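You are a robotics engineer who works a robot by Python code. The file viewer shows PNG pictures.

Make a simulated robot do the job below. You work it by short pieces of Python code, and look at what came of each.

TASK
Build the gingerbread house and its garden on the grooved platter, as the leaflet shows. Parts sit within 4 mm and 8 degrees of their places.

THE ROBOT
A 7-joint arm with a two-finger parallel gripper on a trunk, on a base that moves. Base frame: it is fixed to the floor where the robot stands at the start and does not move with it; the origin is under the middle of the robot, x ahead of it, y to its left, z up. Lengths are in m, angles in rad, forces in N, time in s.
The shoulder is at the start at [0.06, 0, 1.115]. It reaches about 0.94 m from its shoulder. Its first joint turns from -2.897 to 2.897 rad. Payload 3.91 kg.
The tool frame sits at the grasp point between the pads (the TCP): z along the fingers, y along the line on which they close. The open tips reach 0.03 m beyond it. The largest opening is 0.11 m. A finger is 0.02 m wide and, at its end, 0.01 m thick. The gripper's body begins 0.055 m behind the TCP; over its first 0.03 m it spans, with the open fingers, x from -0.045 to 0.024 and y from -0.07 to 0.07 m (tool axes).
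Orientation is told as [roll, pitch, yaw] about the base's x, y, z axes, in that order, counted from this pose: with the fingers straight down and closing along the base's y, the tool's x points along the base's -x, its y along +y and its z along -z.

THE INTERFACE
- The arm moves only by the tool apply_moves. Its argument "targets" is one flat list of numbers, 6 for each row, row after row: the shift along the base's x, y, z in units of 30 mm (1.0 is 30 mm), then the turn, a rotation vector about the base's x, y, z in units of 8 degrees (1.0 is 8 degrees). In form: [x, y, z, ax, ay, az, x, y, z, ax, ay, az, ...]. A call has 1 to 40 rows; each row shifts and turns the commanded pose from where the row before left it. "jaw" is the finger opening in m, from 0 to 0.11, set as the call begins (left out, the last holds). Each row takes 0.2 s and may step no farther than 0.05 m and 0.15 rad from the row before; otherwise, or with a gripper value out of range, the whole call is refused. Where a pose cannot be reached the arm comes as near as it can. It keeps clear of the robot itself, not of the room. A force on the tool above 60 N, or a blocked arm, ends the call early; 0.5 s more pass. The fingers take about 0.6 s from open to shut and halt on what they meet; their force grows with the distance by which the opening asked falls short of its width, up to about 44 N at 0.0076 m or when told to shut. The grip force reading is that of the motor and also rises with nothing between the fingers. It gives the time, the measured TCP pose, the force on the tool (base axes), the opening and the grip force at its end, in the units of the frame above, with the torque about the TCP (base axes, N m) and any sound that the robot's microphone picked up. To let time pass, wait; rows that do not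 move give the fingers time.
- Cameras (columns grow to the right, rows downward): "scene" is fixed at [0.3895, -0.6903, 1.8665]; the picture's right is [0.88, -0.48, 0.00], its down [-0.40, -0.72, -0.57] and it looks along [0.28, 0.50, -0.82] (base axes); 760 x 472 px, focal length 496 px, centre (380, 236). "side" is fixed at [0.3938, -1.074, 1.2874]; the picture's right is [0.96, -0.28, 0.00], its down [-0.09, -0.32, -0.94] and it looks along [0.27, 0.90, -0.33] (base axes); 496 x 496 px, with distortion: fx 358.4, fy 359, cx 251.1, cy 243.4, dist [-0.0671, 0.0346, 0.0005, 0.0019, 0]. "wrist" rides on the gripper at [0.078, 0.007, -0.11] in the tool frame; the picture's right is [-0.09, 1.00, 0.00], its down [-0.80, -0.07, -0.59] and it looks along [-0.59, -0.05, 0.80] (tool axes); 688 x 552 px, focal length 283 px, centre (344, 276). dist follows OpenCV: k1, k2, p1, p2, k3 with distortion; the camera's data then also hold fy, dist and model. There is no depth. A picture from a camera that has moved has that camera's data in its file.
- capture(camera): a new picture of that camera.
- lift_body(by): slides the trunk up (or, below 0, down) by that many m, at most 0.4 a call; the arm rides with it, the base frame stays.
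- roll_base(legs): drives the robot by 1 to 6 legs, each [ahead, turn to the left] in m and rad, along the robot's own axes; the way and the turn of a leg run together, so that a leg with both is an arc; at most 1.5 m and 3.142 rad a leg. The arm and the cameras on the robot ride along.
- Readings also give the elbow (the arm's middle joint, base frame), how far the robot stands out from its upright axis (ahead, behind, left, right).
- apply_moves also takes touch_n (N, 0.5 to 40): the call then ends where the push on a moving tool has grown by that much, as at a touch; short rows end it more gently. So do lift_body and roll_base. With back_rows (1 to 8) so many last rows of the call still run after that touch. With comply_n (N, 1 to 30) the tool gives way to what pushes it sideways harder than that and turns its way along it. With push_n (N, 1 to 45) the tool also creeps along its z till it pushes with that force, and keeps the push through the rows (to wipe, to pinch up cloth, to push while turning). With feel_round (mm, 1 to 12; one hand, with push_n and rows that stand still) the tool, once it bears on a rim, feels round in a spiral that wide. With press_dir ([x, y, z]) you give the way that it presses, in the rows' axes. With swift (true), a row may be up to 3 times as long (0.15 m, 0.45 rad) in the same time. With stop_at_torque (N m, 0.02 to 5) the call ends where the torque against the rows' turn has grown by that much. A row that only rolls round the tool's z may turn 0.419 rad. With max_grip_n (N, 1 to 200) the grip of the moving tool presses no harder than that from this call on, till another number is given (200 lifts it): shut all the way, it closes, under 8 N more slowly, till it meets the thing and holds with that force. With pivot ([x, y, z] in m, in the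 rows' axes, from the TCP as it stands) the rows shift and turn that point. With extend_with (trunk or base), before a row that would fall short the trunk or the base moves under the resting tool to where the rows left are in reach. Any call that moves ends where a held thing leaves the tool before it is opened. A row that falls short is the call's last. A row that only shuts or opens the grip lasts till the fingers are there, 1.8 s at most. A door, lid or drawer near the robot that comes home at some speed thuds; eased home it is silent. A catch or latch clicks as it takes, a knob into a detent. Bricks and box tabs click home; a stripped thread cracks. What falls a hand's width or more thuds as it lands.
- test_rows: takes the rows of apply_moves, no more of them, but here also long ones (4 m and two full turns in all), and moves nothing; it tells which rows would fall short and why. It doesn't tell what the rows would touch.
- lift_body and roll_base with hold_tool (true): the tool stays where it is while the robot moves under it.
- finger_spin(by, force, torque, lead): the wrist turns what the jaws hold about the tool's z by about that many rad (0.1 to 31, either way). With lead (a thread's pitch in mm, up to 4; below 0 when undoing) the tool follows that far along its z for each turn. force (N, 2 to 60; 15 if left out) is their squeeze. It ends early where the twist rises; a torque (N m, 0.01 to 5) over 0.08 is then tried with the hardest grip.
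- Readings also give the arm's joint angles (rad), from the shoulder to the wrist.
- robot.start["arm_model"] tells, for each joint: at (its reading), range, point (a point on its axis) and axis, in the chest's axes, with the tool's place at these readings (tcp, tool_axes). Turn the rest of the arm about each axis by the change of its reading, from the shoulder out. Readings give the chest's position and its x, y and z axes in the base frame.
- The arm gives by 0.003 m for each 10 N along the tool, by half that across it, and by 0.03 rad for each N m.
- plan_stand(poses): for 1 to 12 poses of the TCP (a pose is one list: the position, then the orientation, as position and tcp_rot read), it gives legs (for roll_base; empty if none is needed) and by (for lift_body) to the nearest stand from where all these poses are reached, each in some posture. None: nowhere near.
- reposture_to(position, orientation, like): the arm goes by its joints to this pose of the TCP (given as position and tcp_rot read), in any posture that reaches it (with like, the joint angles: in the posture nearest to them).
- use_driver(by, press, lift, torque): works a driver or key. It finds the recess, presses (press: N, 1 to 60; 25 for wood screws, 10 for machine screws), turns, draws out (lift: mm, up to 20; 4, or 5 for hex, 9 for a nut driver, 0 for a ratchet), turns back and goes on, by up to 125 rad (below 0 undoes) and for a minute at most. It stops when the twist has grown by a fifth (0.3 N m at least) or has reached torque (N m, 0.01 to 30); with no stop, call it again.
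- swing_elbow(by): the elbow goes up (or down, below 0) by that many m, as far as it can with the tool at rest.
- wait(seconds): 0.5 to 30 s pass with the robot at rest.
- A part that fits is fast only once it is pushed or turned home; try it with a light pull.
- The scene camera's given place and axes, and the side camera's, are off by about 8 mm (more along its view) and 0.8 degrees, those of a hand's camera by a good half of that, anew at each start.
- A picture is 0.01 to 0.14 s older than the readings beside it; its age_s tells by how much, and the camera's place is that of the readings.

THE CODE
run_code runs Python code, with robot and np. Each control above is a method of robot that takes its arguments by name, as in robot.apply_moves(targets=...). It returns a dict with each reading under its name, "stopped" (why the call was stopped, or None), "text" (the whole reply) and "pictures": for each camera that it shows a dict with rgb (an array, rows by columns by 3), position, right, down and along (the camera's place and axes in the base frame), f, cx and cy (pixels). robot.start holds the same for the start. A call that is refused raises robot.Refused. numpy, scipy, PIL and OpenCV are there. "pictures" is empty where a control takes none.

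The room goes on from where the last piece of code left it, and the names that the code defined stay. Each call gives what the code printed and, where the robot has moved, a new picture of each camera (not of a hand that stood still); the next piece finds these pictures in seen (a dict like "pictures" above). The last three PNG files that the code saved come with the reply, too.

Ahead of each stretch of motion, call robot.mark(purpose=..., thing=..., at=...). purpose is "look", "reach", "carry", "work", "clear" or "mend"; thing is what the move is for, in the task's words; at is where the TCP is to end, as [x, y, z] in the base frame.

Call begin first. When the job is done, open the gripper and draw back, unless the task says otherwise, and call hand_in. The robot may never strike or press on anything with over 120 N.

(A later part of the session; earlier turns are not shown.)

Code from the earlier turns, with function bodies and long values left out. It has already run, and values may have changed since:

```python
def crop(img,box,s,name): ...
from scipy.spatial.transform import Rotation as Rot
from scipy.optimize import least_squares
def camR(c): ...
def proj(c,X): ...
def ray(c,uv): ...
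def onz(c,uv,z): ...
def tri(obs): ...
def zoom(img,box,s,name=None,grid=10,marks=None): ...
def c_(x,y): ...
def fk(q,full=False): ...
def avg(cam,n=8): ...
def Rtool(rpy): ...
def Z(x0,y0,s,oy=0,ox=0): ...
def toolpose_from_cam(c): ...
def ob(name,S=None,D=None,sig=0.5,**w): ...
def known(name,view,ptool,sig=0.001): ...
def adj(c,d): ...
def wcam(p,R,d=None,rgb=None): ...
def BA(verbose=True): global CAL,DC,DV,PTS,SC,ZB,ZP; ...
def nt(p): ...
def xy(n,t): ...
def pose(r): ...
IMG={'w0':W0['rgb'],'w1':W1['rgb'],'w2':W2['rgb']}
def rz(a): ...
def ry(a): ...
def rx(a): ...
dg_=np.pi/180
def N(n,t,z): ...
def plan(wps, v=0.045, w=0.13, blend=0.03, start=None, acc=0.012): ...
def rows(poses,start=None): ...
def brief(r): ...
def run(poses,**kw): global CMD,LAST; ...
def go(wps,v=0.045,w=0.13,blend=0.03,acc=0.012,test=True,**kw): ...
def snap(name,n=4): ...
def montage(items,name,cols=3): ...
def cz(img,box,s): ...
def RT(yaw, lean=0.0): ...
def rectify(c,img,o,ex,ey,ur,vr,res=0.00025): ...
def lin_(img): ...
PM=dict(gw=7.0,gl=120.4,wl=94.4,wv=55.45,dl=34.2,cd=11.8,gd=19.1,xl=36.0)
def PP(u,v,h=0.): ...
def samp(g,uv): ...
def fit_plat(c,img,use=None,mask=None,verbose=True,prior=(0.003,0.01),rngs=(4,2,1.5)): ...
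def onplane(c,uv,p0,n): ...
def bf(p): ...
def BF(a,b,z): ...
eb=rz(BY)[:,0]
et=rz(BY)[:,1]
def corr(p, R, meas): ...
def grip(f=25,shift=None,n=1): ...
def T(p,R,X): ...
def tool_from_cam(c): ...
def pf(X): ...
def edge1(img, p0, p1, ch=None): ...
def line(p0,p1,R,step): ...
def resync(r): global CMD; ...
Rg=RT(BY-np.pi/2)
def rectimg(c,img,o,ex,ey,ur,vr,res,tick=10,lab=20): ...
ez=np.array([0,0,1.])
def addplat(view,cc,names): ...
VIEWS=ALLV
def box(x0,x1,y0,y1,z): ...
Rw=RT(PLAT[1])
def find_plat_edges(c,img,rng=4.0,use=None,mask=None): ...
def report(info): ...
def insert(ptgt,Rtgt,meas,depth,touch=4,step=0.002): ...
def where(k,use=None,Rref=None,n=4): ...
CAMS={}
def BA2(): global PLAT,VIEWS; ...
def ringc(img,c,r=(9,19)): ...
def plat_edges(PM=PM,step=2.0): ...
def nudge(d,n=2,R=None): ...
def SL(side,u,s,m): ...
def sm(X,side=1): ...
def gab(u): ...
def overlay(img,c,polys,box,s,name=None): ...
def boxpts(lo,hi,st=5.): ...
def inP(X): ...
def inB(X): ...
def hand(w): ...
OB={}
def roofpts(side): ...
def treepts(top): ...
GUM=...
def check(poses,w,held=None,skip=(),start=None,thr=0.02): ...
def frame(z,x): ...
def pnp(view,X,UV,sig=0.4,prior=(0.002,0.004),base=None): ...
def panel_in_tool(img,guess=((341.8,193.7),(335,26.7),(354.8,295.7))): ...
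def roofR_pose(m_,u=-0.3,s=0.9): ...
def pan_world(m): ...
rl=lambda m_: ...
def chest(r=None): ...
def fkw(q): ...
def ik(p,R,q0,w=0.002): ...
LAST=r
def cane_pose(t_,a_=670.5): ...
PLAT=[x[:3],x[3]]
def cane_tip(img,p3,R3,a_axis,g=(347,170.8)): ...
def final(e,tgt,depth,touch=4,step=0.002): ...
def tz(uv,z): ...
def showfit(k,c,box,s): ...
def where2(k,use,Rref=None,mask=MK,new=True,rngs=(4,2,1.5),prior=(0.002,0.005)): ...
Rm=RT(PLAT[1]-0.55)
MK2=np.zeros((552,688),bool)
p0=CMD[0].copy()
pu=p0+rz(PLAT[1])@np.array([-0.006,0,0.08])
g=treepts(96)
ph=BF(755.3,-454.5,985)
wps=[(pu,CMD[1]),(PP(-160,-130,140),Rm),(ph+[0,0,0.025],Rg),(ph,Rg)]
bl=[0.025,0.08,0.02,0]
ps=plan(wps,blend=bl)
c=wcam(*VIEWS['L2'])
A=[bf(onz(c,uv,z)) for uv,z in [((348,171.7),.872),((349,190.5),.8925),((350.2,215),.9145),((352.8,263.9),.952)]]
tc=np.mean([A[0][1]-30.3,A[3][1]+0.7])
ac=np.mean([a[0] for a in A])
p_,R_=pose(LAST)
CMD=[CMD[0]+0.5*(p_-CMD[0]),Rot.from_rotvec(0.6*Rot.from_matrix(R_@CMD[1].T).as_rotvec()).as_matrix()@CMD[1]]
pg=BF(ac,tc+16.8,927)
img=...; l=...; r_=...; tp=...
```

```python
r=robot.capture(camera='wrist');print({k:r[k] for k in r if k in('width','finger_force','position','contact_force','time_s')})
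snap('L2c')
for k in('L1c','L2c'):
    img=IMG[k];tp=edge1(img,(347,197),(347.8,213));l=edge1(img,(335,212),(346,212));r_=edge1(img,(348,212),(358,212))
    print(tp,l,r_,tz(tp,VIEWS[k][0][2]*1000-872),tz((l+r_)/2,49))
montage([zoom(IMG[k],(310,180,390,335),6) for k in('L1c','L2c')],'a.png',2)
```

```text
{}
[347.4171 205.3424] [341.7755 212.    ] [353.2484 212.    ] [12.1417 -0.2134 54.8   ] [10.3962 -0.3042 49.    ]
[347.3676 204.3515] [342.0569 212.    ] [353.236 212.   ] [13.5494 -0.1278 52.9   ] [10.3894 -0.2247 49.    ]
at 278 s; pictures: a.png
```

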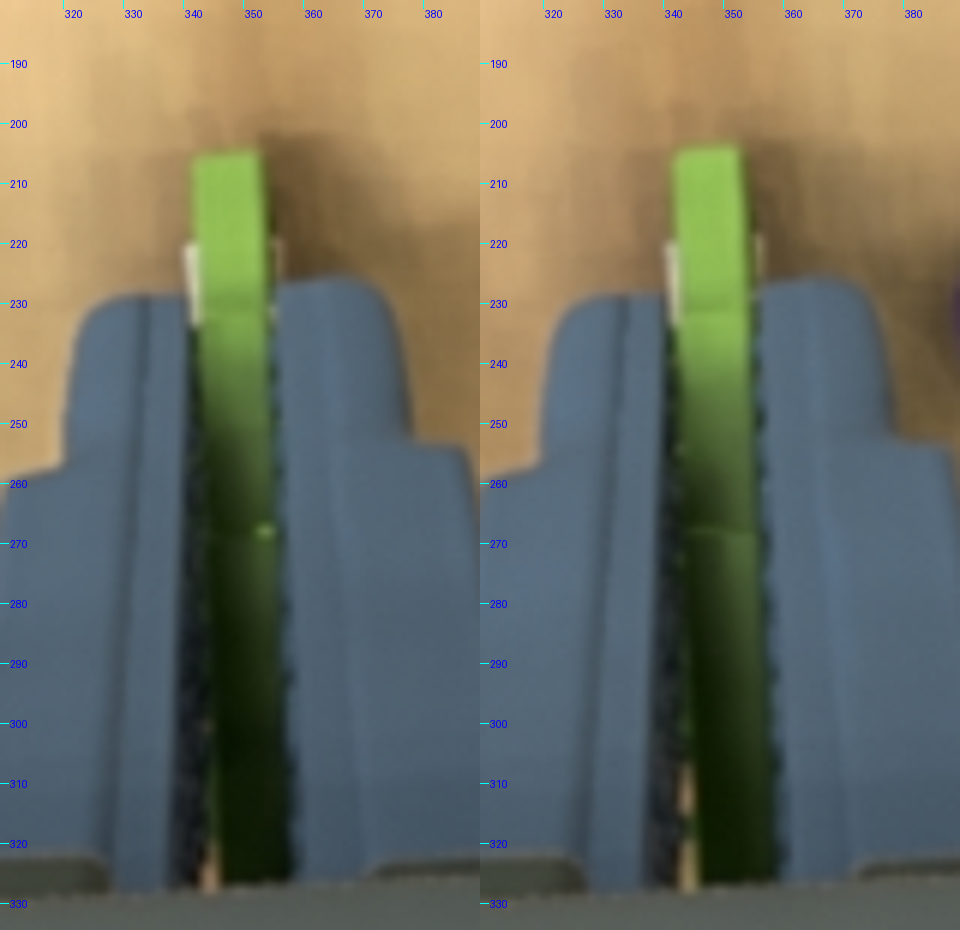

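```python
OX=-16.6;ZBt=70.1
g=treepts(96);heldL=np.c_[g[:,1]+OX,g[:,0],ZBt-g[:,2]]
p0=CMD[0].copy()
robot.mark(purpose='carry',thing='second light tree half onto the right dark half',at=list(map(float,PP(-135+OX,-115,54.4))))
wps=[(p0+[0,0,0.065],Rg),(PP(-135+OX,-135,168),Rw),(PP(-135+OX,-114.7,145),Rw)]
bl=[0.03,0.025,0]
ps=plan(wps,blend=bl);print(len(ps));check(ps,7,held=heldL,skip=['l2','board'],thr=0.03)
check([(PP(-135+OX,-115,54.4),Rw)],26,skip=['l2'],start=ps[-1],thr=0.04)
r=go(wps,blend=bl)
del OB['l2']
m=where2('L2h',['eR','L1','L2','L3','R1','R2','R3'],Rw,mask=MK2)
e=pf(T(*m,[[OX,0,ZBt]]))[0];print('foot',e,'reading',pf(VIEWS['L2h'][0]))
zoom(IMG['L2h'],(290,170,410,290),8,'b.png')
```

```text
19
clearances <30mm: {'purple2': (np.float64(17.7), 'row 1/19', array([-2., 14., 30.])), 'red1': (np.float64(25.5), 'row 1/19', array([-48.,  -3.,  52.])), 'yellow1': (np.float64(29.8), 'row 1/19', array([ 10., -14.,  30.])), 'dR': (np.float64(9.8), 'row 19/19', array([-21.,  -3.,  70.]))}
clearances <40mm: {'platter': (np.float64(24.5), 'row 1/1', array([-6., 20., 30.])), 'dR': (np.float64(2.6), 'row 1/1', array([-11.,  17.,  10.]))}
t 282.5 p [0.5433 0.1621 1.0208] rpy [-0.003, -0.002, -0.08] F [0.5, -0.6, -0.2] T [0.01, -0.02, 0.01] w 0.0063 37.8 err [ 0.1267 -1.482   0.4991] [-0.0032 -0.0018  0.0001] q [-0.492, 0.522, 0.382, 1.948, -0.29, 0.724, 1.281] stop None
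L2h n 216 ['L1', 'L2', 'L3', 'R1', 'R2', 'R3', 'eR'] mad 0.04 d [ 0.0872  0.0742 -0.3297] bias -0.47 tool in platter [-151.0545 -115.7587  145.3151] [-0.001  -0.0039  0.001 ]
foot [-134.1755 -115.7904   75.2818] reading [[-151.3554 -116.1672  145.4991]]
at 283 s; pictures: scene, wrist, side, b.png
```

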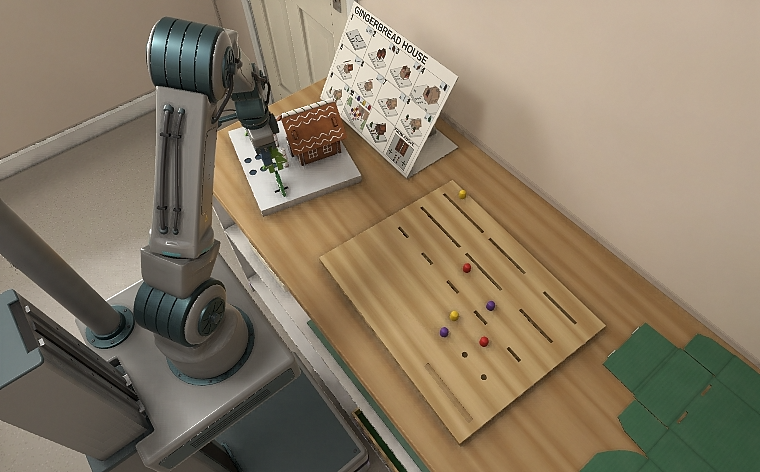

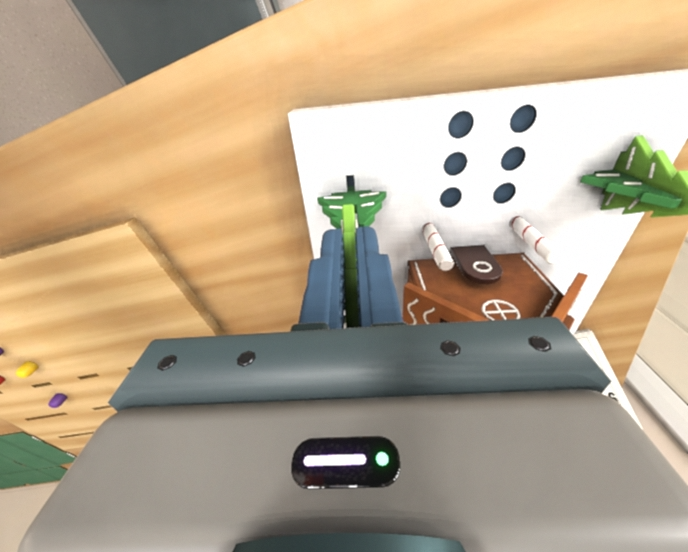

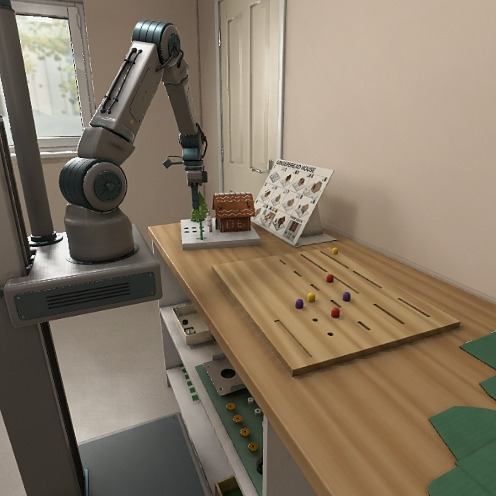

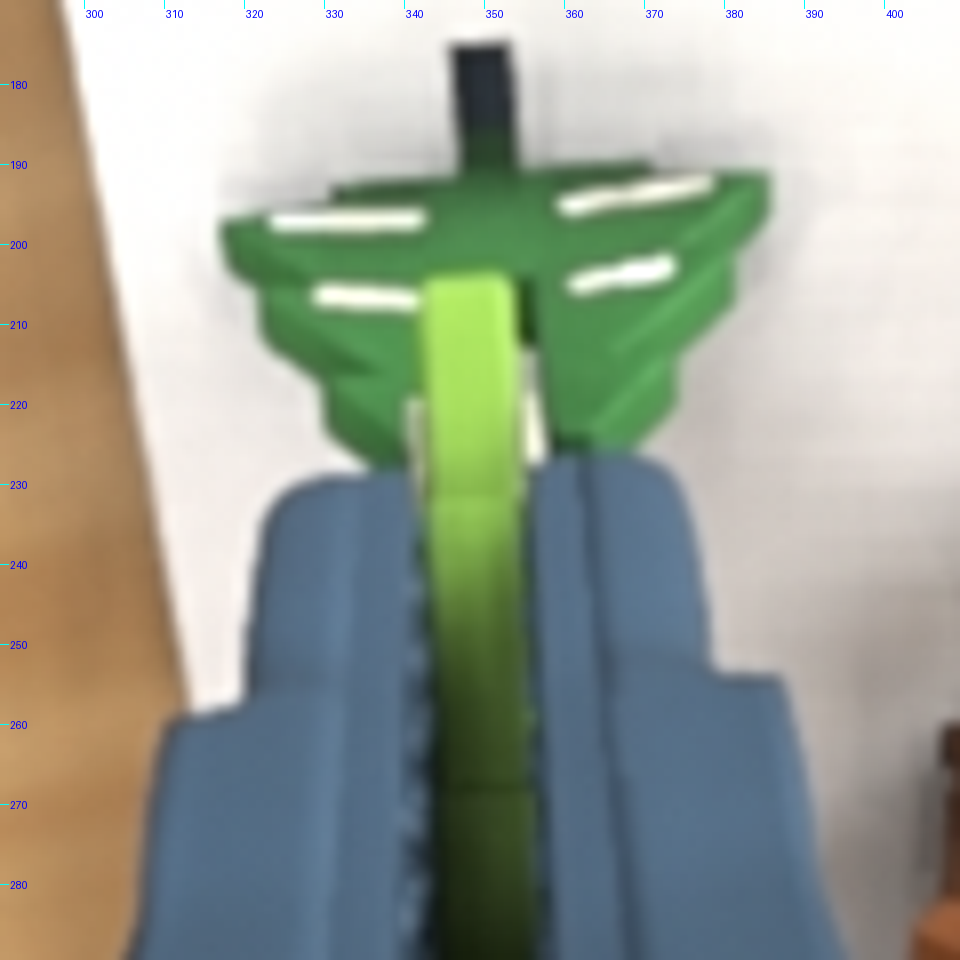

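```python
cc=CAMS['L2h']
for uv in [(317,197.1),(385.6,191.0)]: print([pf(onz(cc,uv,PLAT[0][2]+h/1000))[0] for h in(5,7)])
d=rz(PLAT[1])@np.array([-0.7,1.0,-6])/1000;p1=CMD[0]+d
r=run(line(CMD[0],p1,CMD[1],0.003)+line(p1,p1-[0,0,0.036],CMD[1],0.005),touch_n=3)
m=where2('L2i',['eR','L1','L2','L3','R1','R2','R3'],Rw,mask=MK2)
e=pf(T(*m,[[OX,0,ZBt]]))[0];print('foot',e,'reading',pf(VIEWS['L2i'][0]))
zoom(IMG['L2i'],(290,170,410,290),8,'b.png')
```

```text
[array([-137.4583, -145.8034,    5.    ]), array([-138.212 , -145.5193,    7.    ])]
[array([-137.8246,  -83.8057,    5.    ]), array([-138.5753,  -84.0202,    7.    ])]
t 285.1 p [0.5402 0.1655 0.9794] rpy [-0.003, -0.002, -0.08] F [-0.2, 0.1, -0.2] T [-0.03, 0.0, 0.01] w 0.0063 37.9 err [-2.3554  0.8653  1.0991] [-0.0032 -0.0018  0.0001] q [-0.536, 0.6, 0.339, 1.963, -0.328, 0.632, 1.323] stop None
L2i n 210 ['L1', 'L2', 'L3', 'R1', 'R2', 'R3', 'eR'] mad 0.05 d [ 0.3656 -0.4987 -0.927 ] bias -0.48 tool in platter [-154.1976 -113.2115  103.2428] [-0.001  -0.003   0.0006]
foot [-137.3849 -113.2588   33.1935] reading [[-154.717  -113.0256  104.0991]]
at 285 s; pictures: scene, wrist, side, b.png
```

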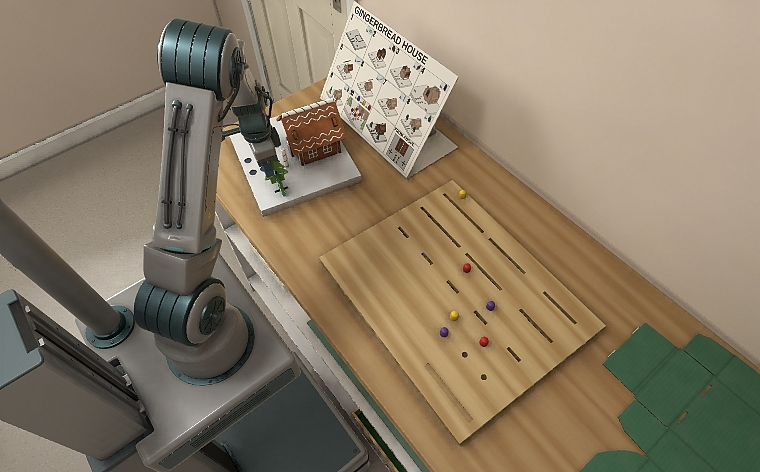

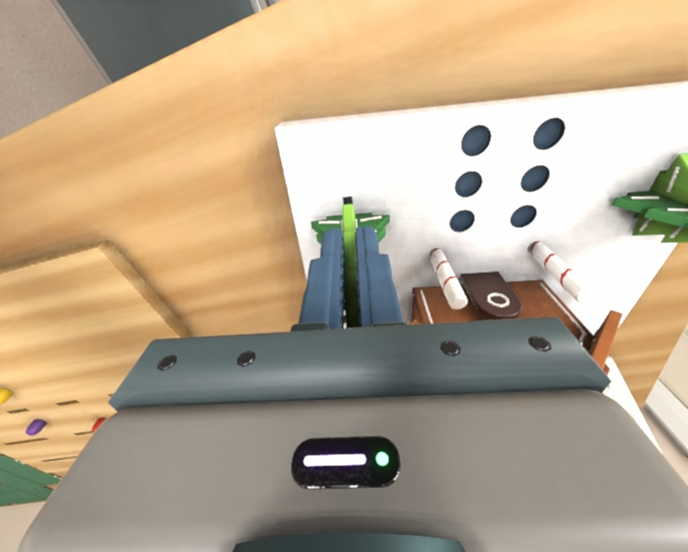

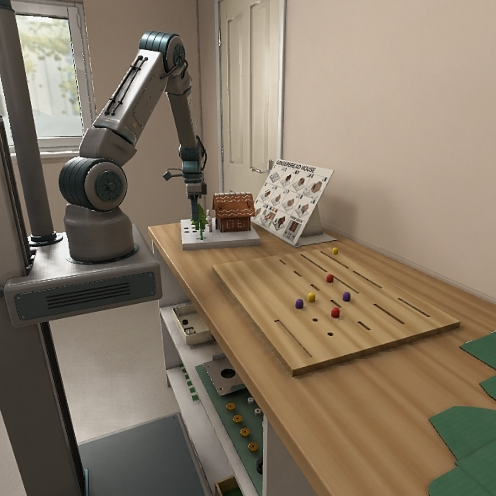

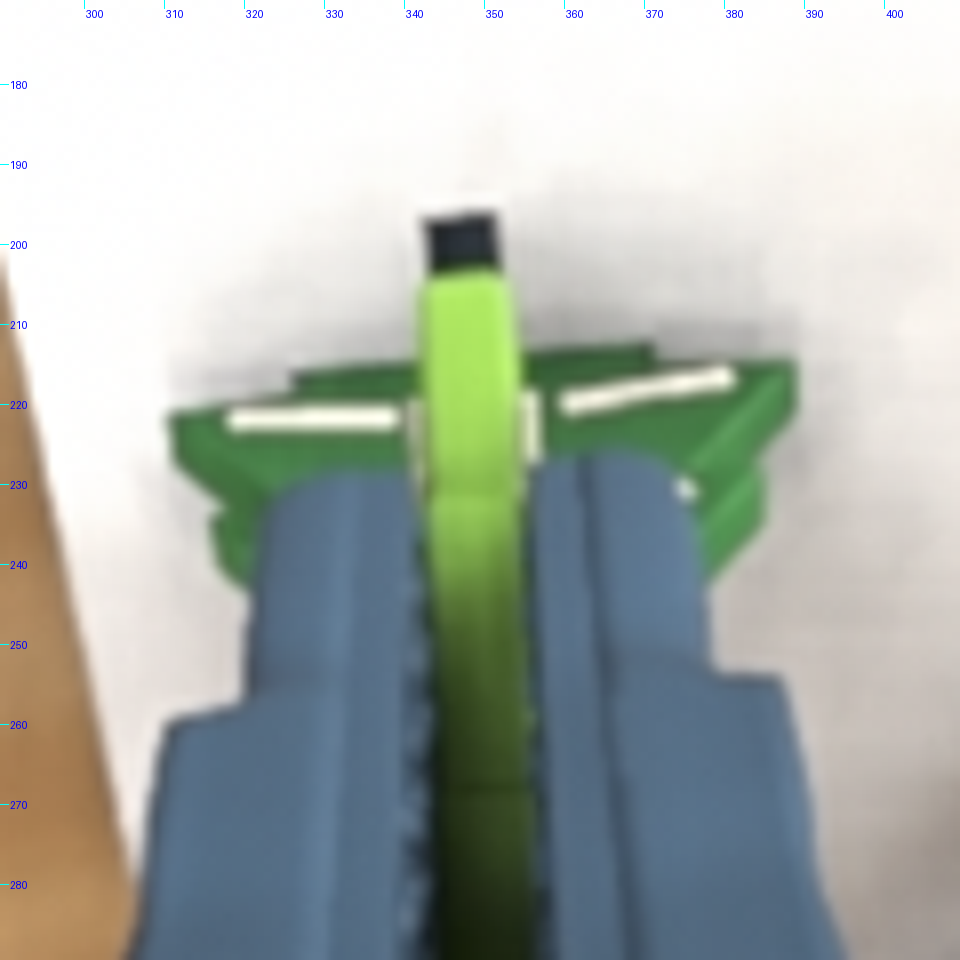

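```python
r=nudge([2.1,-1.5,-1.0],2)
m=where2('L2j',['eR','L1','L2','L3','R1','R2','R3'],Rw,mask=MK2)
e=pf(T(*m,[[OX,0,ZBt]]))[0];print('foot',e,'reading',pf(VIEWS['L2j'][0]))
```

```text
t 285.8 p [0.5432 0.1635 0.9781] rpy [-0.003, -0.002, -0.08] F [0.5, -0.5, -0.6] T [-0.02, -0.04, 0.0] w 0.0063 37.3 err [-1.3289  0.5282  0.7991] [-0.0032 -0.0018  0.0001] q [-0.529, 0.6, 0.339, 1.965, -0.33, 0.628, 1.316] stop None
L2j n 210 ['L1', 'L2', 'L3', 'R1', 'R2', 'R3', 'eR'] mad 0.05 d [-0.2483 -0.8433 -0.5012] bias -0.47 tool in platter [-151.5258 -115.2449  102.4414] [-0.0004 -0.004   0.0011]
foot [-134.6461 -115.2355   32.4082] reading [[-151.5669 -114.7796  102.7991]]
at 286 s; pictures: scene, wrist, side
```

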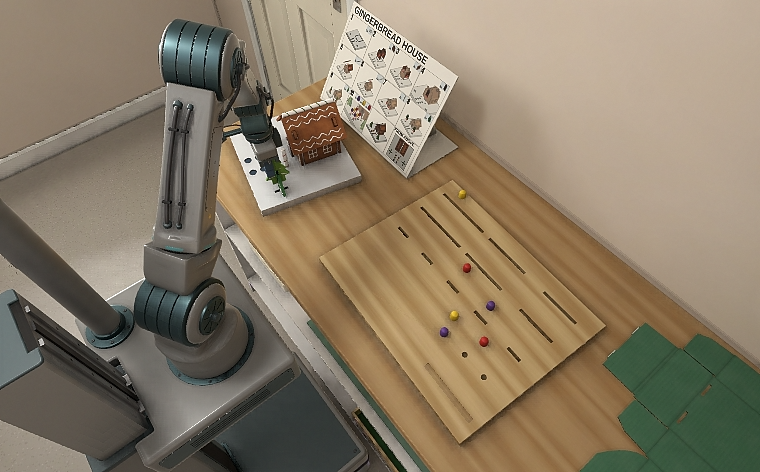

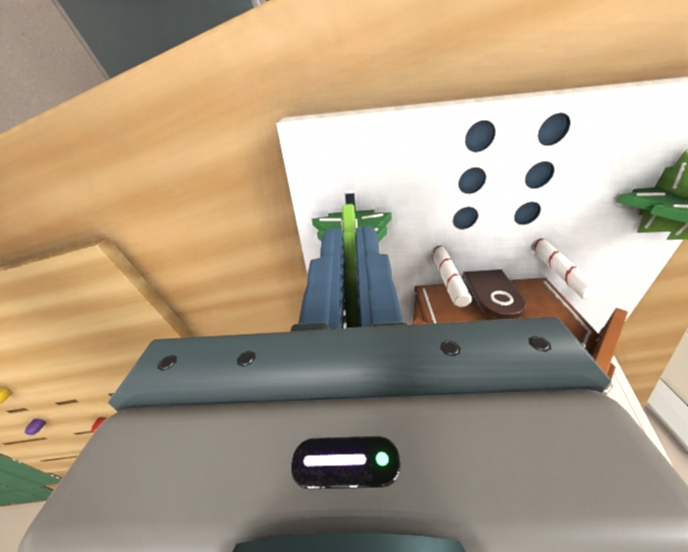

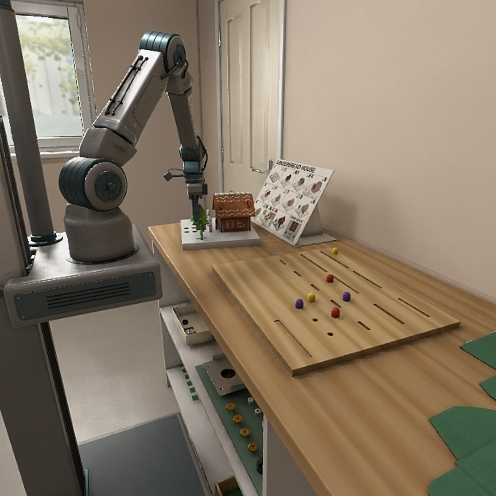

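```python
p1=CMD[0]+rz(PLAT[1])@np.array([-0.2,0.2,-0.5])/1000
r=run([(p1,CMD[1])]+line(p1,p1-[0,0,0.051],CMD[1],0.003),touch_n=3.5)
m=where2('L2k',['eR','L1','L2','L3','R1','R2','R3'],Rw,mask=MK2)
e=pf(T(*m,[[OX,0,ZBt]]))[0];print('foot',e,'reading',pf(VIEWS['L2k'][0]))
zoom(IMG['L2k'],(290,170,410,290),8,'b.png')
```

```text
t 290.3 p [0.5441 0.1635 0.9296] rpy [-0.003, -0.004, -0.08] F [-0.3, -1.0, 0.4] T [-0.03, 0.0, -0.01] w 0.0063 37.7 err [0. 0. 0.] [0. 0. 0.] q [-0.559, 0.702, 0.302, 1.963, -0.394, 0.534, 1.372] stop stopped in row 19: the force on the tool changed by as much as was asked; the commanded pose now lies on the row's line, as far along as the tool got
   ["stopped in row 19: the force on the tool changed by as much as was asked; the commanded pose now lies on the row's line, as far along as the tool got"]
L2k n 213 ['L1', 'L2', 'L3', 'R1', 'R2', 'R3', 'eR'] mad 0.04 d [-0.3447  0.1489  0.2397] bias -0.47 tool in platter [-151.0859 -114.3716   54.483 ] [-0.0017 -0.0033  0.0006]
foot [-134.2467 -114.4618  -15.5598] reading [[-150.6697 -114.7077   54.2991]]
at 290 s; pictures: scene, wrist, side, b.png
```

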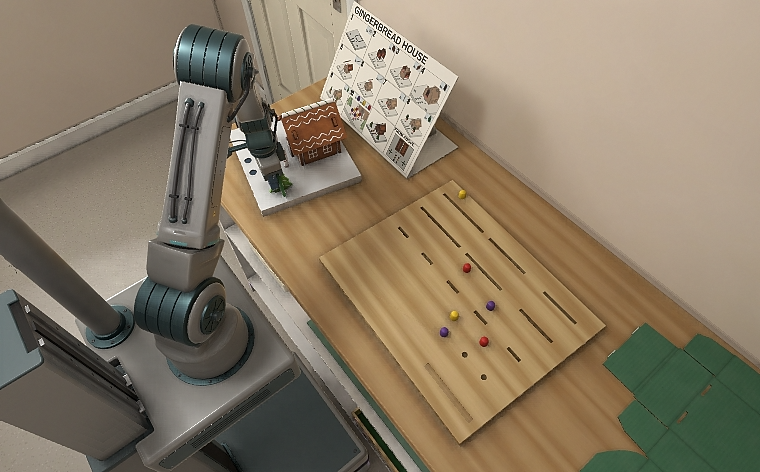

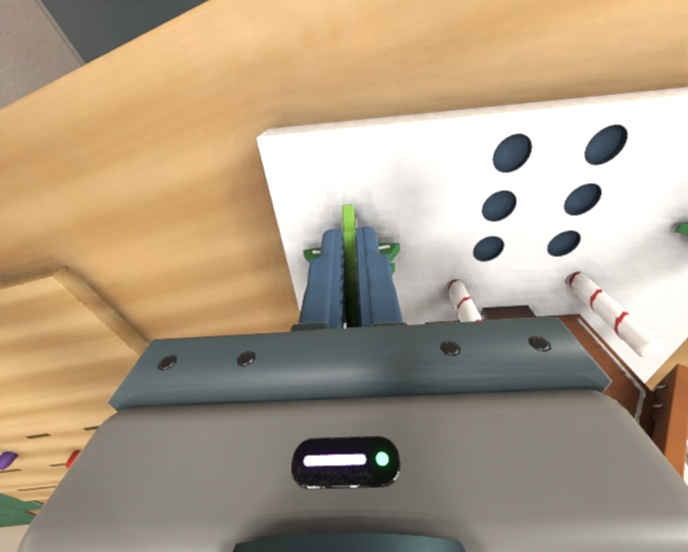

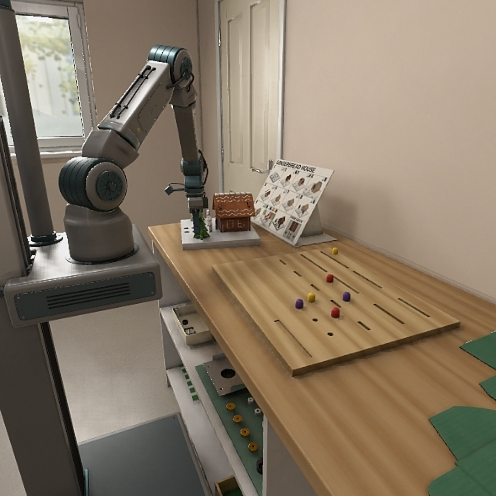

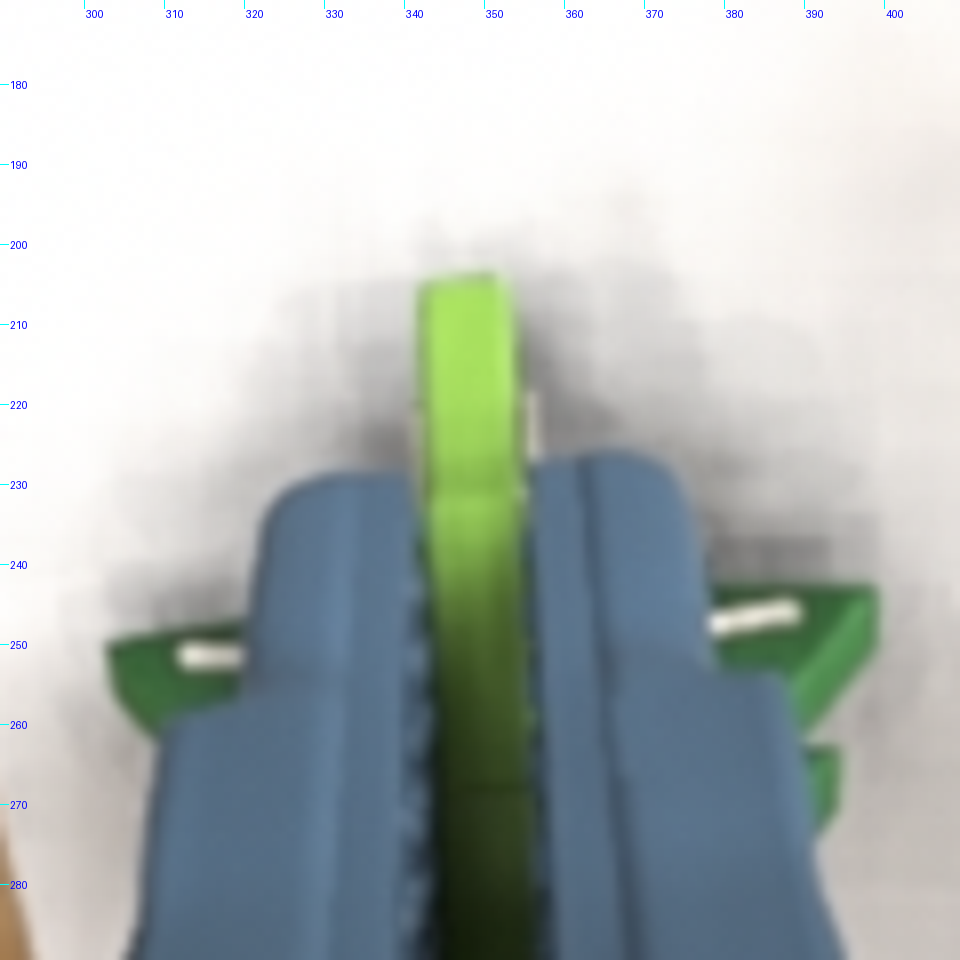

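```python
g=treepts(96);OB['lR']=inP(np.c_[g[:,1]-135,g[:,0]-115,g[:,2]-15.7])
d=avg('side',16);s=avg('scene',16)
montage([zoom(d['rgb'],(288,268,356,324),10,grid=0),zoom(IMG['T2c'],(400,285,468,341),10,grid=0),zoom(IMG['L2c'],(180,175,248,260),7,grid=0),zoom(IMG['L2h'],(0,345,80,415),8,grid=0),zoom(IMG['L2k'],(465,120,545,180),8),zoom(IMG['T1'],(580,135,650,200),8)],'a.png',3)
for lean in(0,6,10,14,18,22):
    R=RT(PLAT[1],lean*dg_) if np.isscalar(dg_) else RT(PLAT[1],np.radians(lean))
    for u in(-125,-155):
        for v in (24,-24):
            p=PP(u,v,6)-R@np.array([2,0,27])/1000
            print(lean,u,v,end=' ');check([(p,R)],28,start=[p+[0,0,0.001],R],skip=['platter'],thr=0.025)
```

```text
0 -125 24 clearances <25mm: {'house': (np.float64(7.2), 'row 1/1', array([-57.,  -8., -73.])), 'roofL': (np.float64(1.0), 'row 1/1', array([-52.,   8., -62.])), 'roofR': (np.float64(0.9), 'row 1/1', array([-52., -25., -94.])), 'rod': (np.float64(0.9), 'row 1/1', array([ -52.,  -19., -105.])), 'caneL': (np.float64(11.6), 'row 1/1', array([-11.,  22.,  10.]))}
0 -125 -24 clearances <25mm: {'house': (np.float64(7.3), 'row 1/1', array([-57.,  19., -84.])), 'roofL': (np.float64(0.6), 'row 1/1', array([-52.,  25., -94.])), 'roofR': (np.float64(0.9), 'row 1/1', array([-52., -19., -62.])), 'rod': (np.float64(0.8), 'row 1/1', array([ -52.,   25., -105.])), 'caneR': (np.float64(11.6), 'row 1/1', array([-11., -22.,  10.]))}
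0 -155 24 clearances <25mm: {'roofL': (np.float64(20.8), 'row 1/1', array([-57.,  14., -62.])), 'roofR': (np.float64(20.8), 'row 1/1', array([-57., -25., -94.])), 'rod': (np.float64(24.8), 'row 1/1', array([ -57.,  -19., -105.]))}
0 -155 -24 clearances <25mm: {'roofL': (np.float64(20.8), 'row 1/1', array([-57.,  25., -94.])), 'roofR': (np.float64(20.8), 'row 1/1', array([-57., -14., -62.])), 'rod': (np.float64(24.8), 'row 1/1', array([ -57.,   25., -105.]))}
6 -125 24 clearances <25mm: {'house': (np.float64(16.9), 'row 1/1', array([-57.,  -8., -62.])), 'roofL': (np.float64(0.9), 'row 1/1', array([-57.,   8., -62.])), 'roofR': (np.float64(3.3), 'row 1/1', array([-57., -25., -89.])), 'rod': (np.float64(7.2), 'row 1/1', array([-57., -19., -89.])), 'caneL': (np.float64(12.3), 'row 1/1', array([-10.,  24.,  30.]))}
6 -125 -24 clearances <25mm: {'house': (np.float64(16.9), 'row 1/1', array([-57.,  19., -62.])), 'roofL': (np.float64(3.3), 'row 1/1', array([-57.,  25., -89.])), 'roofR': (np.float64(0.7), 'row 1/1', array([-57.,  -8., -62.])), 'rod': (np.float64(7.2), 'row 1/1', array([-57.,  25., -89.])), 'caneR': (np.float64(12.3), 'row 1/1', array([-10., -24.,  30.]))}
6 -155 24 clearances <25mm: {}
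6 -155 -24 clearances <25mm: {}
10 -125 24 clearances <25mm: {'house': (np.float64(23.6), 'row 1/1', array([-57.,  -8., -62.])), 'roofL': (np.float64(7.3), 'row 1/1', array([-57.,   8., -62.])), 'roofR': (np.float64(11.0), 'row 1/1', array([-57., -25., -84.])), 'rod': (np.float64(14.9), 'row 1/1', array([-57., -19., -84.])), 'caneL': (np.float64(12.2), 'row 1/1', array([-10.,  24.,  30.]))}
10 -125 -24 clearances <25mm: {'house': (np.float64(23.6), 'row 1/1', array([-57.,  19., -62.])), 'roofL': (np.float64(10.9), 'row 1/1', array([-57.,  25., -84.])), 'roofR': (np.float64(7.3), 'row 1/1', array([-57.,  -3., -62.])), 'rod': (np.float64(14.9), 'row 1/1', array([-57.,  25., -84.])), 'caneR': (np.float64(12.2), 'row 1/1', array([-10., -24.,  30.]))}
10 -155 24 clearances <25mm: {}
10 -155 -24 clearances <25mm: {}
14 -125 24 clearances <25mm: {'roofL': (np.float64(14.0), 'row 1/1', array([-57.,  -3., -62.])), 'roofR': (np.float64(18.3), 'row 1/1', array([-57., -25., -73.])), 'rod': (np.float64(22.3), 'row 1/1', array([-57., -19., -78.])), 'caneL': (np.float64(12.2), 'row 1/1', array([-10.,  24.,  30.]))}
14 -125 -24 clearances <25mm: {'roofL': (np.float64(18.2), 'row 1/1', array([-57.,  25., -73.])), 'roofR': (np.float64(14.0), 'row 1/1', array([-57.,  -3., -62.])), 'rod': (np.float64(22.3), 'row 1/1', array([-57.,  25., -78.])), 'caneR': (np.float64(12.2), 'row 1/1', array([-10., -24.,  30.]))}
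14 -155 24 clearances <25mm: {}
14 -155 -24 clearances <25mm: {}
18 -125 24 clearances <25mm: {'roofL': (np.float64(21.2), 'row 1/1', array([-57.,  -3., -62.])), 'roofR': (np.float64(24.7), 'row 1/1', array([-57., -25., -67.])), 'caneL': (np.float64(12.2), 'row 1/1', array([-10.,  24.,  30.]))}
18 -125 -24 clearances <25mm: {'roofL': (np.float64(24.6), 'row 1/1', array([-57.,  25., -67.])), 'roofR': (np.float64(21.2), 'row 1/1', array([-57.,   3., -62.])), 'caneR': (np.float64(12.2), 'row 1/1', array([-10., -24.,  30.]))}
18 -155 24 clearances <25mm: {}
18 -155 -24 clearances <25mm: {}
22 -125 24 clearances <25mm: {'caneL': (np.float64(12.3), 'row 1/1', array([-10.,  24.,  30.]))}
22 -125 -24 clearances <25mm: {'caneR': (np.float64(12.3), 'row 1/1', array([-10., -24.,  30.]))}
22 -155 24 clearances <25mm: {}
22 -155 -24 clearances <25mm: {}
at 290 s; pictures: none, as the robot has not moved
```

```python
items=[zoom(d['rgb'],(288,268,356,324),8,grid=0),zoom(IMG['T2c'],(400,285,468,341),8,grid=0),zoom(IMG['L2c'],(180,175,248,260),6,grid=0),zoom(IMG['L2h'],(0,345,80,415),6,grid=0),zoom(IMG['L2k'],(465,120,545,180),6),zoom(IMG['T1'],(580,135,650,200),7)]
montage(items,'c.png',3)
import os;print(os.getcwd(),os.path.getsize('c.png'))
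```

```text
/workdir/runs/start0 460567
at 290 s; pictures: c.png
```

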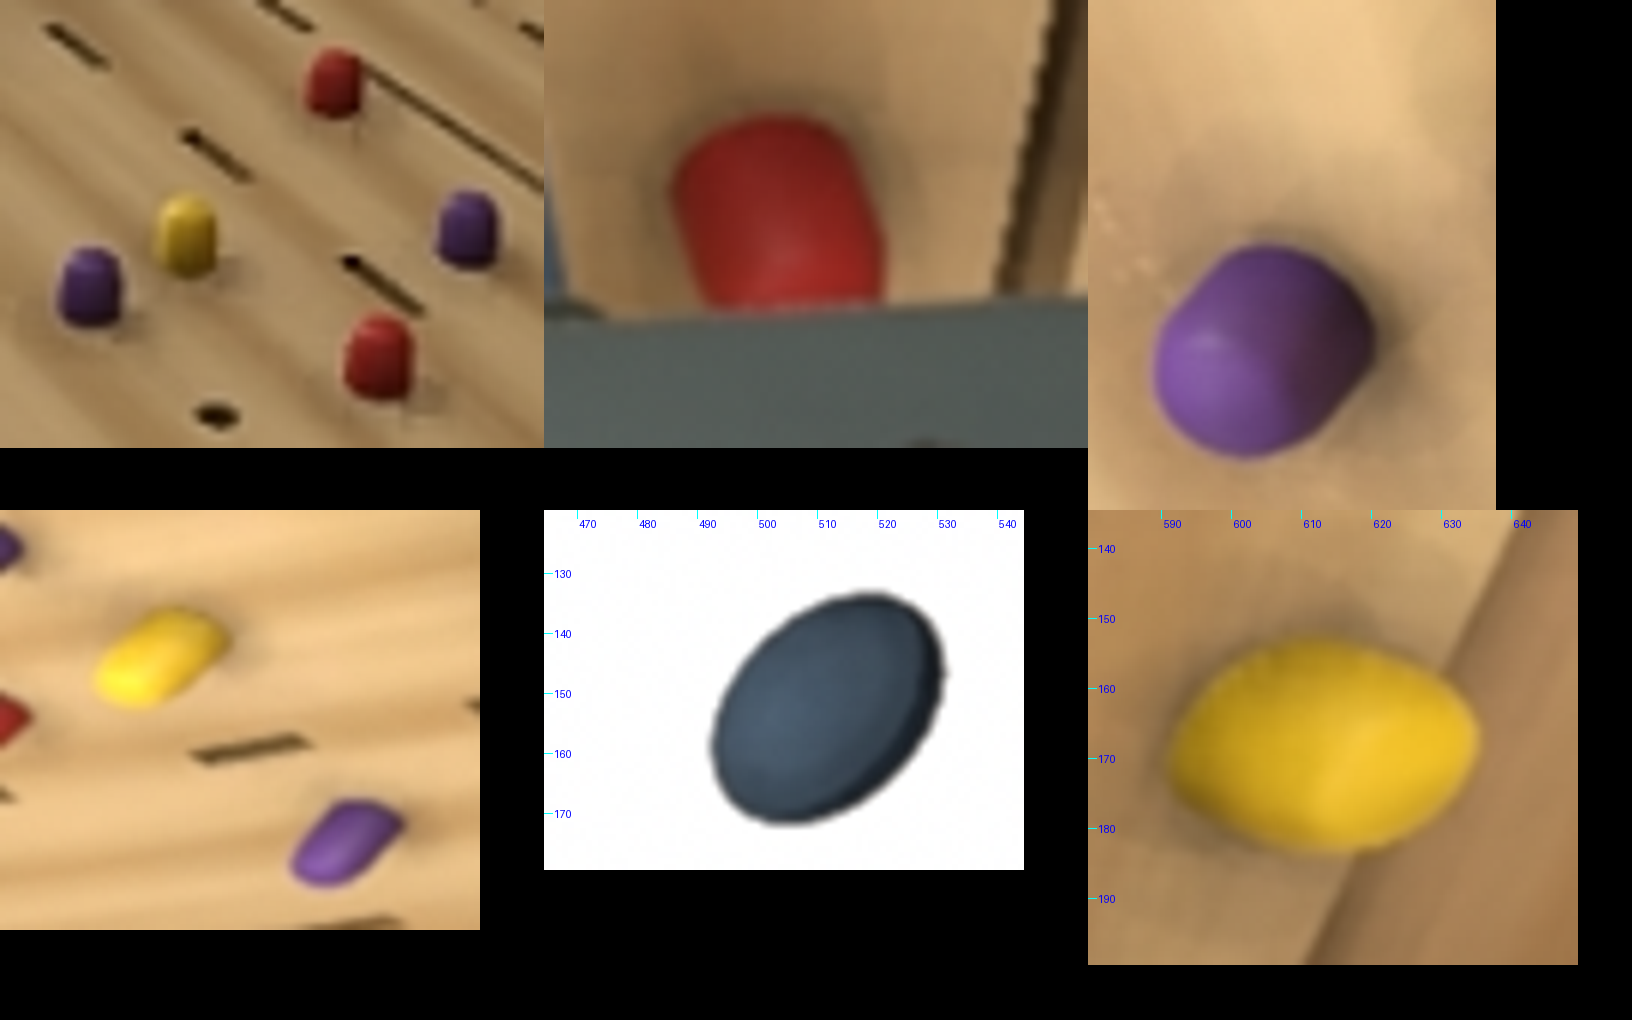

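```python
from scipy.spatial import ConvexHull
GS=np.array([9.,8.8,14.,6.0])   # r bottom, r shoulder, shoulder height, cap height
def gumpts(S=None):
    r0,r1,h1,hc=GS if S is None else S
    th=np.linspace(0,2*np.pi,48,endpoint=False)
    prof=[(r0,0),(r1,h1)]+[(r1*np.cos(a),h1+hc*np.sin(a)) for a in np.radians([15,30,45,60,75,89])]
    return np.concatenate([np.c_[r*np.cos(th),r*np.sin(th),np.full(48,h)] for r,h in prof])/1000
NA=np.linspace(0,2*np.pi,40,endpoint=False);ND=np.c_[np.cos(NA),np.sin(NA)]
def support(c,base,Rb,S=None):
    uv=proj(c,base+gumpts(S)@Rb.T);s=uv@ND.T;k=s.argmax(0);return s.max(0),uv[k]
def colscore(img,col):
    f=img.astype(float)+4;R_,G_,B_=f[...,0],f[...,1],f[...,2]
    if col=='red': return np.clip((0.58-G_/R_)/0.25,0,1)
    if col=='purple': return np.clip((B_/G_-0.9)/0.35,0,1)
    return np.clip((0.52-B_/G_)/0.2,0,1)*(G_/R_>0.68)
def gum_edges(c,img,base,Rb,col,rng=4,mask=None):
    s,uv=support(c,base,Rb);sc=colscore(img,col);ts=np.arange(-rng,rng+.01,.2);out=np.full(len(s),np.nan)
    for i in range(len(s)):
        P=uv[i]+ts[:,None]*ND[i]
        if P[:,1].max()>324 and 105<uv[i,0]<615 and mask is not False: continue
        if P.min()<1 or P[:,0].max()>686: continue
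        if isinstance(mask,np.ndarray) and mask[P[:,1].astype(int),P[:,0].astype(int)].any(): continue
        pr=samp(sc,P)
        if pr[:3].mean()<0.7 or pr[-3:].mean()>0.3: continue
        q=edge1(img,P[0],P[-1]);out[i]=q@ND[i]
    return out
def fit_gum(c,img,base,col,Rb=np.eye(3),axes=(ez*0+[1,0,0],ez*0+[0,1,0]),mask=None,rngs=(7,4,2.5)):
    base=np.array(base,float);A=np.array(axes,float)
    for rng in rngs:
        o=gum_edges(c,img,base,Rb,col,rng,mask);ok=~np.isnan(o)
        if ok.sum()<5: print('few edges',ok.sum());return base,o
        s=least_squares(lambda d:(support(c,base+d@A/1000,Rb)[0]-o)[ok],np.zeros(len(A)),loss='cauchy',f_scale=0.5,diff_step=None)
        base=base+s.x@A/1000
    return base,o
obs=[]
for k,nms in [('L2c',['purple1','yellow1','purple2']),('L2',['purple1','yellow1','purple2','red2']),('L1b',['red2']),('L1',['red2','purple1']),('T1',['yellow2'])]:
    c=wcam(*VIEWS[k])
    for n_ in nms:
        b,o=fit_gum(c,IMG[k],BF(*GUM[n_][:2],ZB*1000) if len(GUM[n_])==2 else np.r_[GUM[n_][:2],ZB],n_[:-1]);print(k,n_,bf(b).round(1),(~np.isnan(o)).sum());obs.append((c,b,o))
def f(x):
    out=[]
    for i,(c,b,o) in enumerate(obs):
        ok=~np.isnan(o);out.append((support(c,b+np.r_[x[4+2*i:6+2*i],0]/1000,np.eye(3),x[:4])[0]-o)[ok])
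    return np.concatenate(out)
s=least_squares(f,np.r_[GS,np.zeros(2*len(obs))],loss='cauchy',f_scale=0.4);print(s.x[:4],np.median(abs(s.fun)),s.x[4:].round(1))
```

```text
L2c purple1 [ 665.8 -453.4  865.1] 40
L2c yellow1 [ 708.3 -436.5  865.1] 40
L2c purple2 [ 790.  -464.8  865.1] 40
L2 purple1 [ 665.5 -452.3  865.1] 38
L2 yellow1 [ 708.1 -435.2  865.1] 40
L2 purple2 [ 790.1 -463.6  865.1] 40
L2 red2 [ 811.5 -358.5  865.1] 25
L1b red2 [ 811.  -359.8  865.1] 40
L1 red2 [ 810.6 -361.2  865.1] 40
L1 purple1 [ 664.2 -455.3  865.1] 40
T1 yellow2 [ 949.8 -185.8  865.1] 40
[ 9.244   9.0756  9.1174 12.5282] 0.10001599169729047 [-0.4 -0.3 -0.4 -0.5  0.2 -0.5 -0.4 -0.4 -0.4 -0.6  0.2 -0.5  0.5  0.1  0.3 -0.4  0.4 -0.5 -0.2 -0.4  0.5  0. ]
at 290 s; pictures: none, as the robot has not moved
```

```python
GS=np.array([9.2,9.05,9.5,12.1])
print(PM)
GB={'red2':(811.2,-359.5),'red1':(720.7,-519.6),'yellow1':(708.0,-436.2),'yellow2':(949.0,-185.5),'purple1':(665.2,-453.4),'purple2':(790.0,-464.6)}
TH=np.radians(14);Rr=RT(PLAT[1],TH)
def gpose(base,lean):
    R=RT(PLAT[1],lean);E=np.array([2.5 if lean else 0,0,30])/1000
    return base+ez*(0.0038+0.0075*np.sin(lean) if lean else 0.0043)-R@E,R
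p0=CMD[0].copy()
pu=p0+rz(PLAT[1])@np.array([-0.006,0,0.075])
robot.mark(purpose='clear',thing='right tree',at=list(map(float,pu)))
r=run([(CMD[0],CMD[1])]*2,jaw=0.032)
snap('L2m')
pg,R_=gpose(BF(*GB['red2'],ZB*1000),TH)
robot.mark(purpose='reach',thing='first red gumdrop',at=list(map(float,pg)))
wps=[(pu,CMD[1]),(pg+[0,0,0.06],Rr),(pg,Rr)]
bl=[0.02,0.035,0]
ps=plan(wps,blend=bl);print(len(ps));check(ps,32,thr=0.025)
print(robot.test_rows(targets=rows(ps))['text'])
zoom(IMG['L2m'],(290,170,410,335),6,'b.png')
```

```text
{'gw': 7.65, 'gl': 121.1, 'wl': 95.1, 'wv': 55.45, 'dl': 34.9, 'cd': 12.55, 'gd': 20.15, 'xl': 36.6}
t 291.0 p [0.5441 0.1638 0.9295] rpy [-0.003, -0.004, -0.08] F [0.6, -0.3, -0.3] T [-0.02, 0.01, 0.0] w 0.0325 0.2 err [ 0.   0.3 -0.1] [0. 0. 0.] q [-0.559, 0.702, 0.302, 1.963, -0.394, 0.534, 1.374] stop None
   ['mean force: [-0.03, -0.32, 0.07]']
19
clearances <25mm: {'board': (np.float64(4.0), 'row 19/19', array([10., 26., 30.])), 'red2': (np.float64(5.1), 'row 19/19', array([-6., 16., 26.])), 'dR': (np.float64(2.8), 'row 1/19', array([-10., -16.,  22.])), 'lR': (np.float64(12.7), 'row 1/19', array([-11., -16.,  -5.]))}
every row is in reach
at 291 s; pictures: scene, wrist, side, b.png
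```

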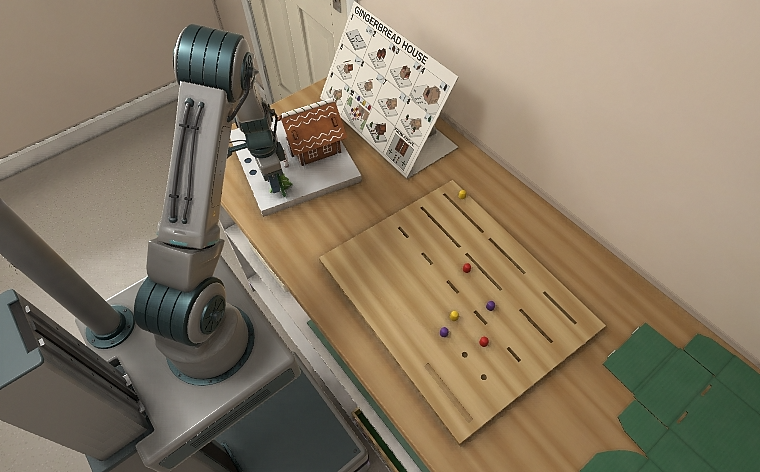

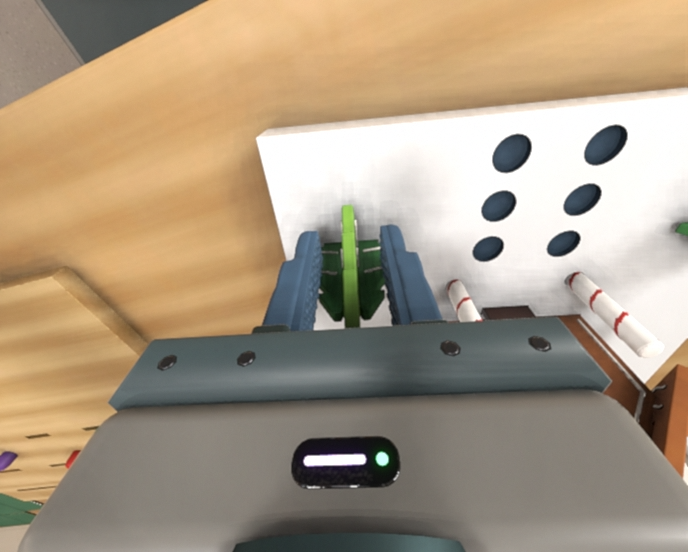

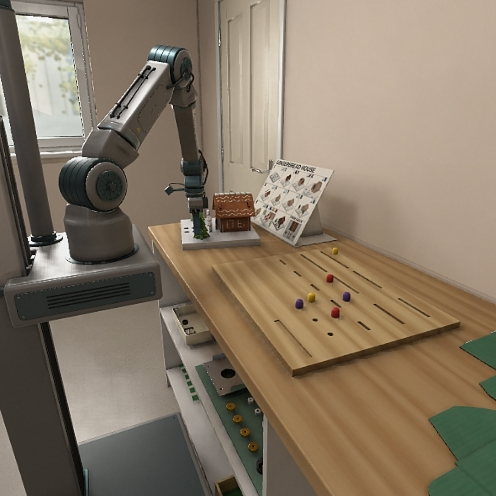

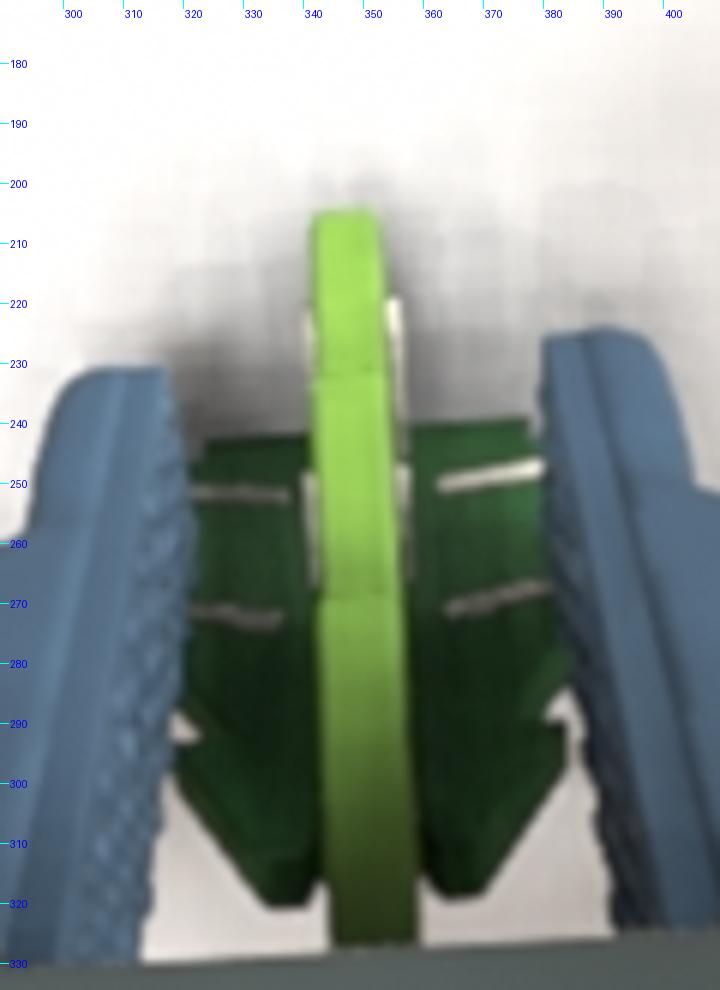

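```python
wps=[(pu,CMD[1]),(pg+[0,0,0.06],Rr),(pg+[0,0,0.004],Rr)]
r=go(wps,blend=bl)
def look_gum(k,name):
    snap(k);c=wcam(*VIEWS[k]);b,o=fit_gum(c,IMG[k],BF(*GB[name],ZB*1000),name[:-1],rngs=(8,4,2.5))
    p,R=VIEWS[k];print(k,bf(b).round(1),'edges',(~np.isnan(o)).sum(),'in tool',(b-p)@R*1000)
    zoom(IMG[k],(300,190,400,300),7,'a.png',marks=support(c,b,np.eye(3))[1]);return b
b=look_gum('G1','red2')
```

```text
t 295.3 p [ 0.8376 -0.2756  0.9052] rpy [-0.001, -0.241, -0.075] F [-0.2, 0.7, -0.1] T [0.0, 0.03, 0.0] w 0.0325 0.0 err [-0.3439  1.5761  0.7282] [-0.0007  0.0034  0.0047] q [0.438, 0.838, 0.239, 1.766, -0.492, 0.347, 0.38] stop None
G1 [ 811.4 -358.7  865.1] edges 40 in tool [ 4.3857 -0.6728 40.1712]
at 295 s; pictures: scene, wrist, side, a.png
```

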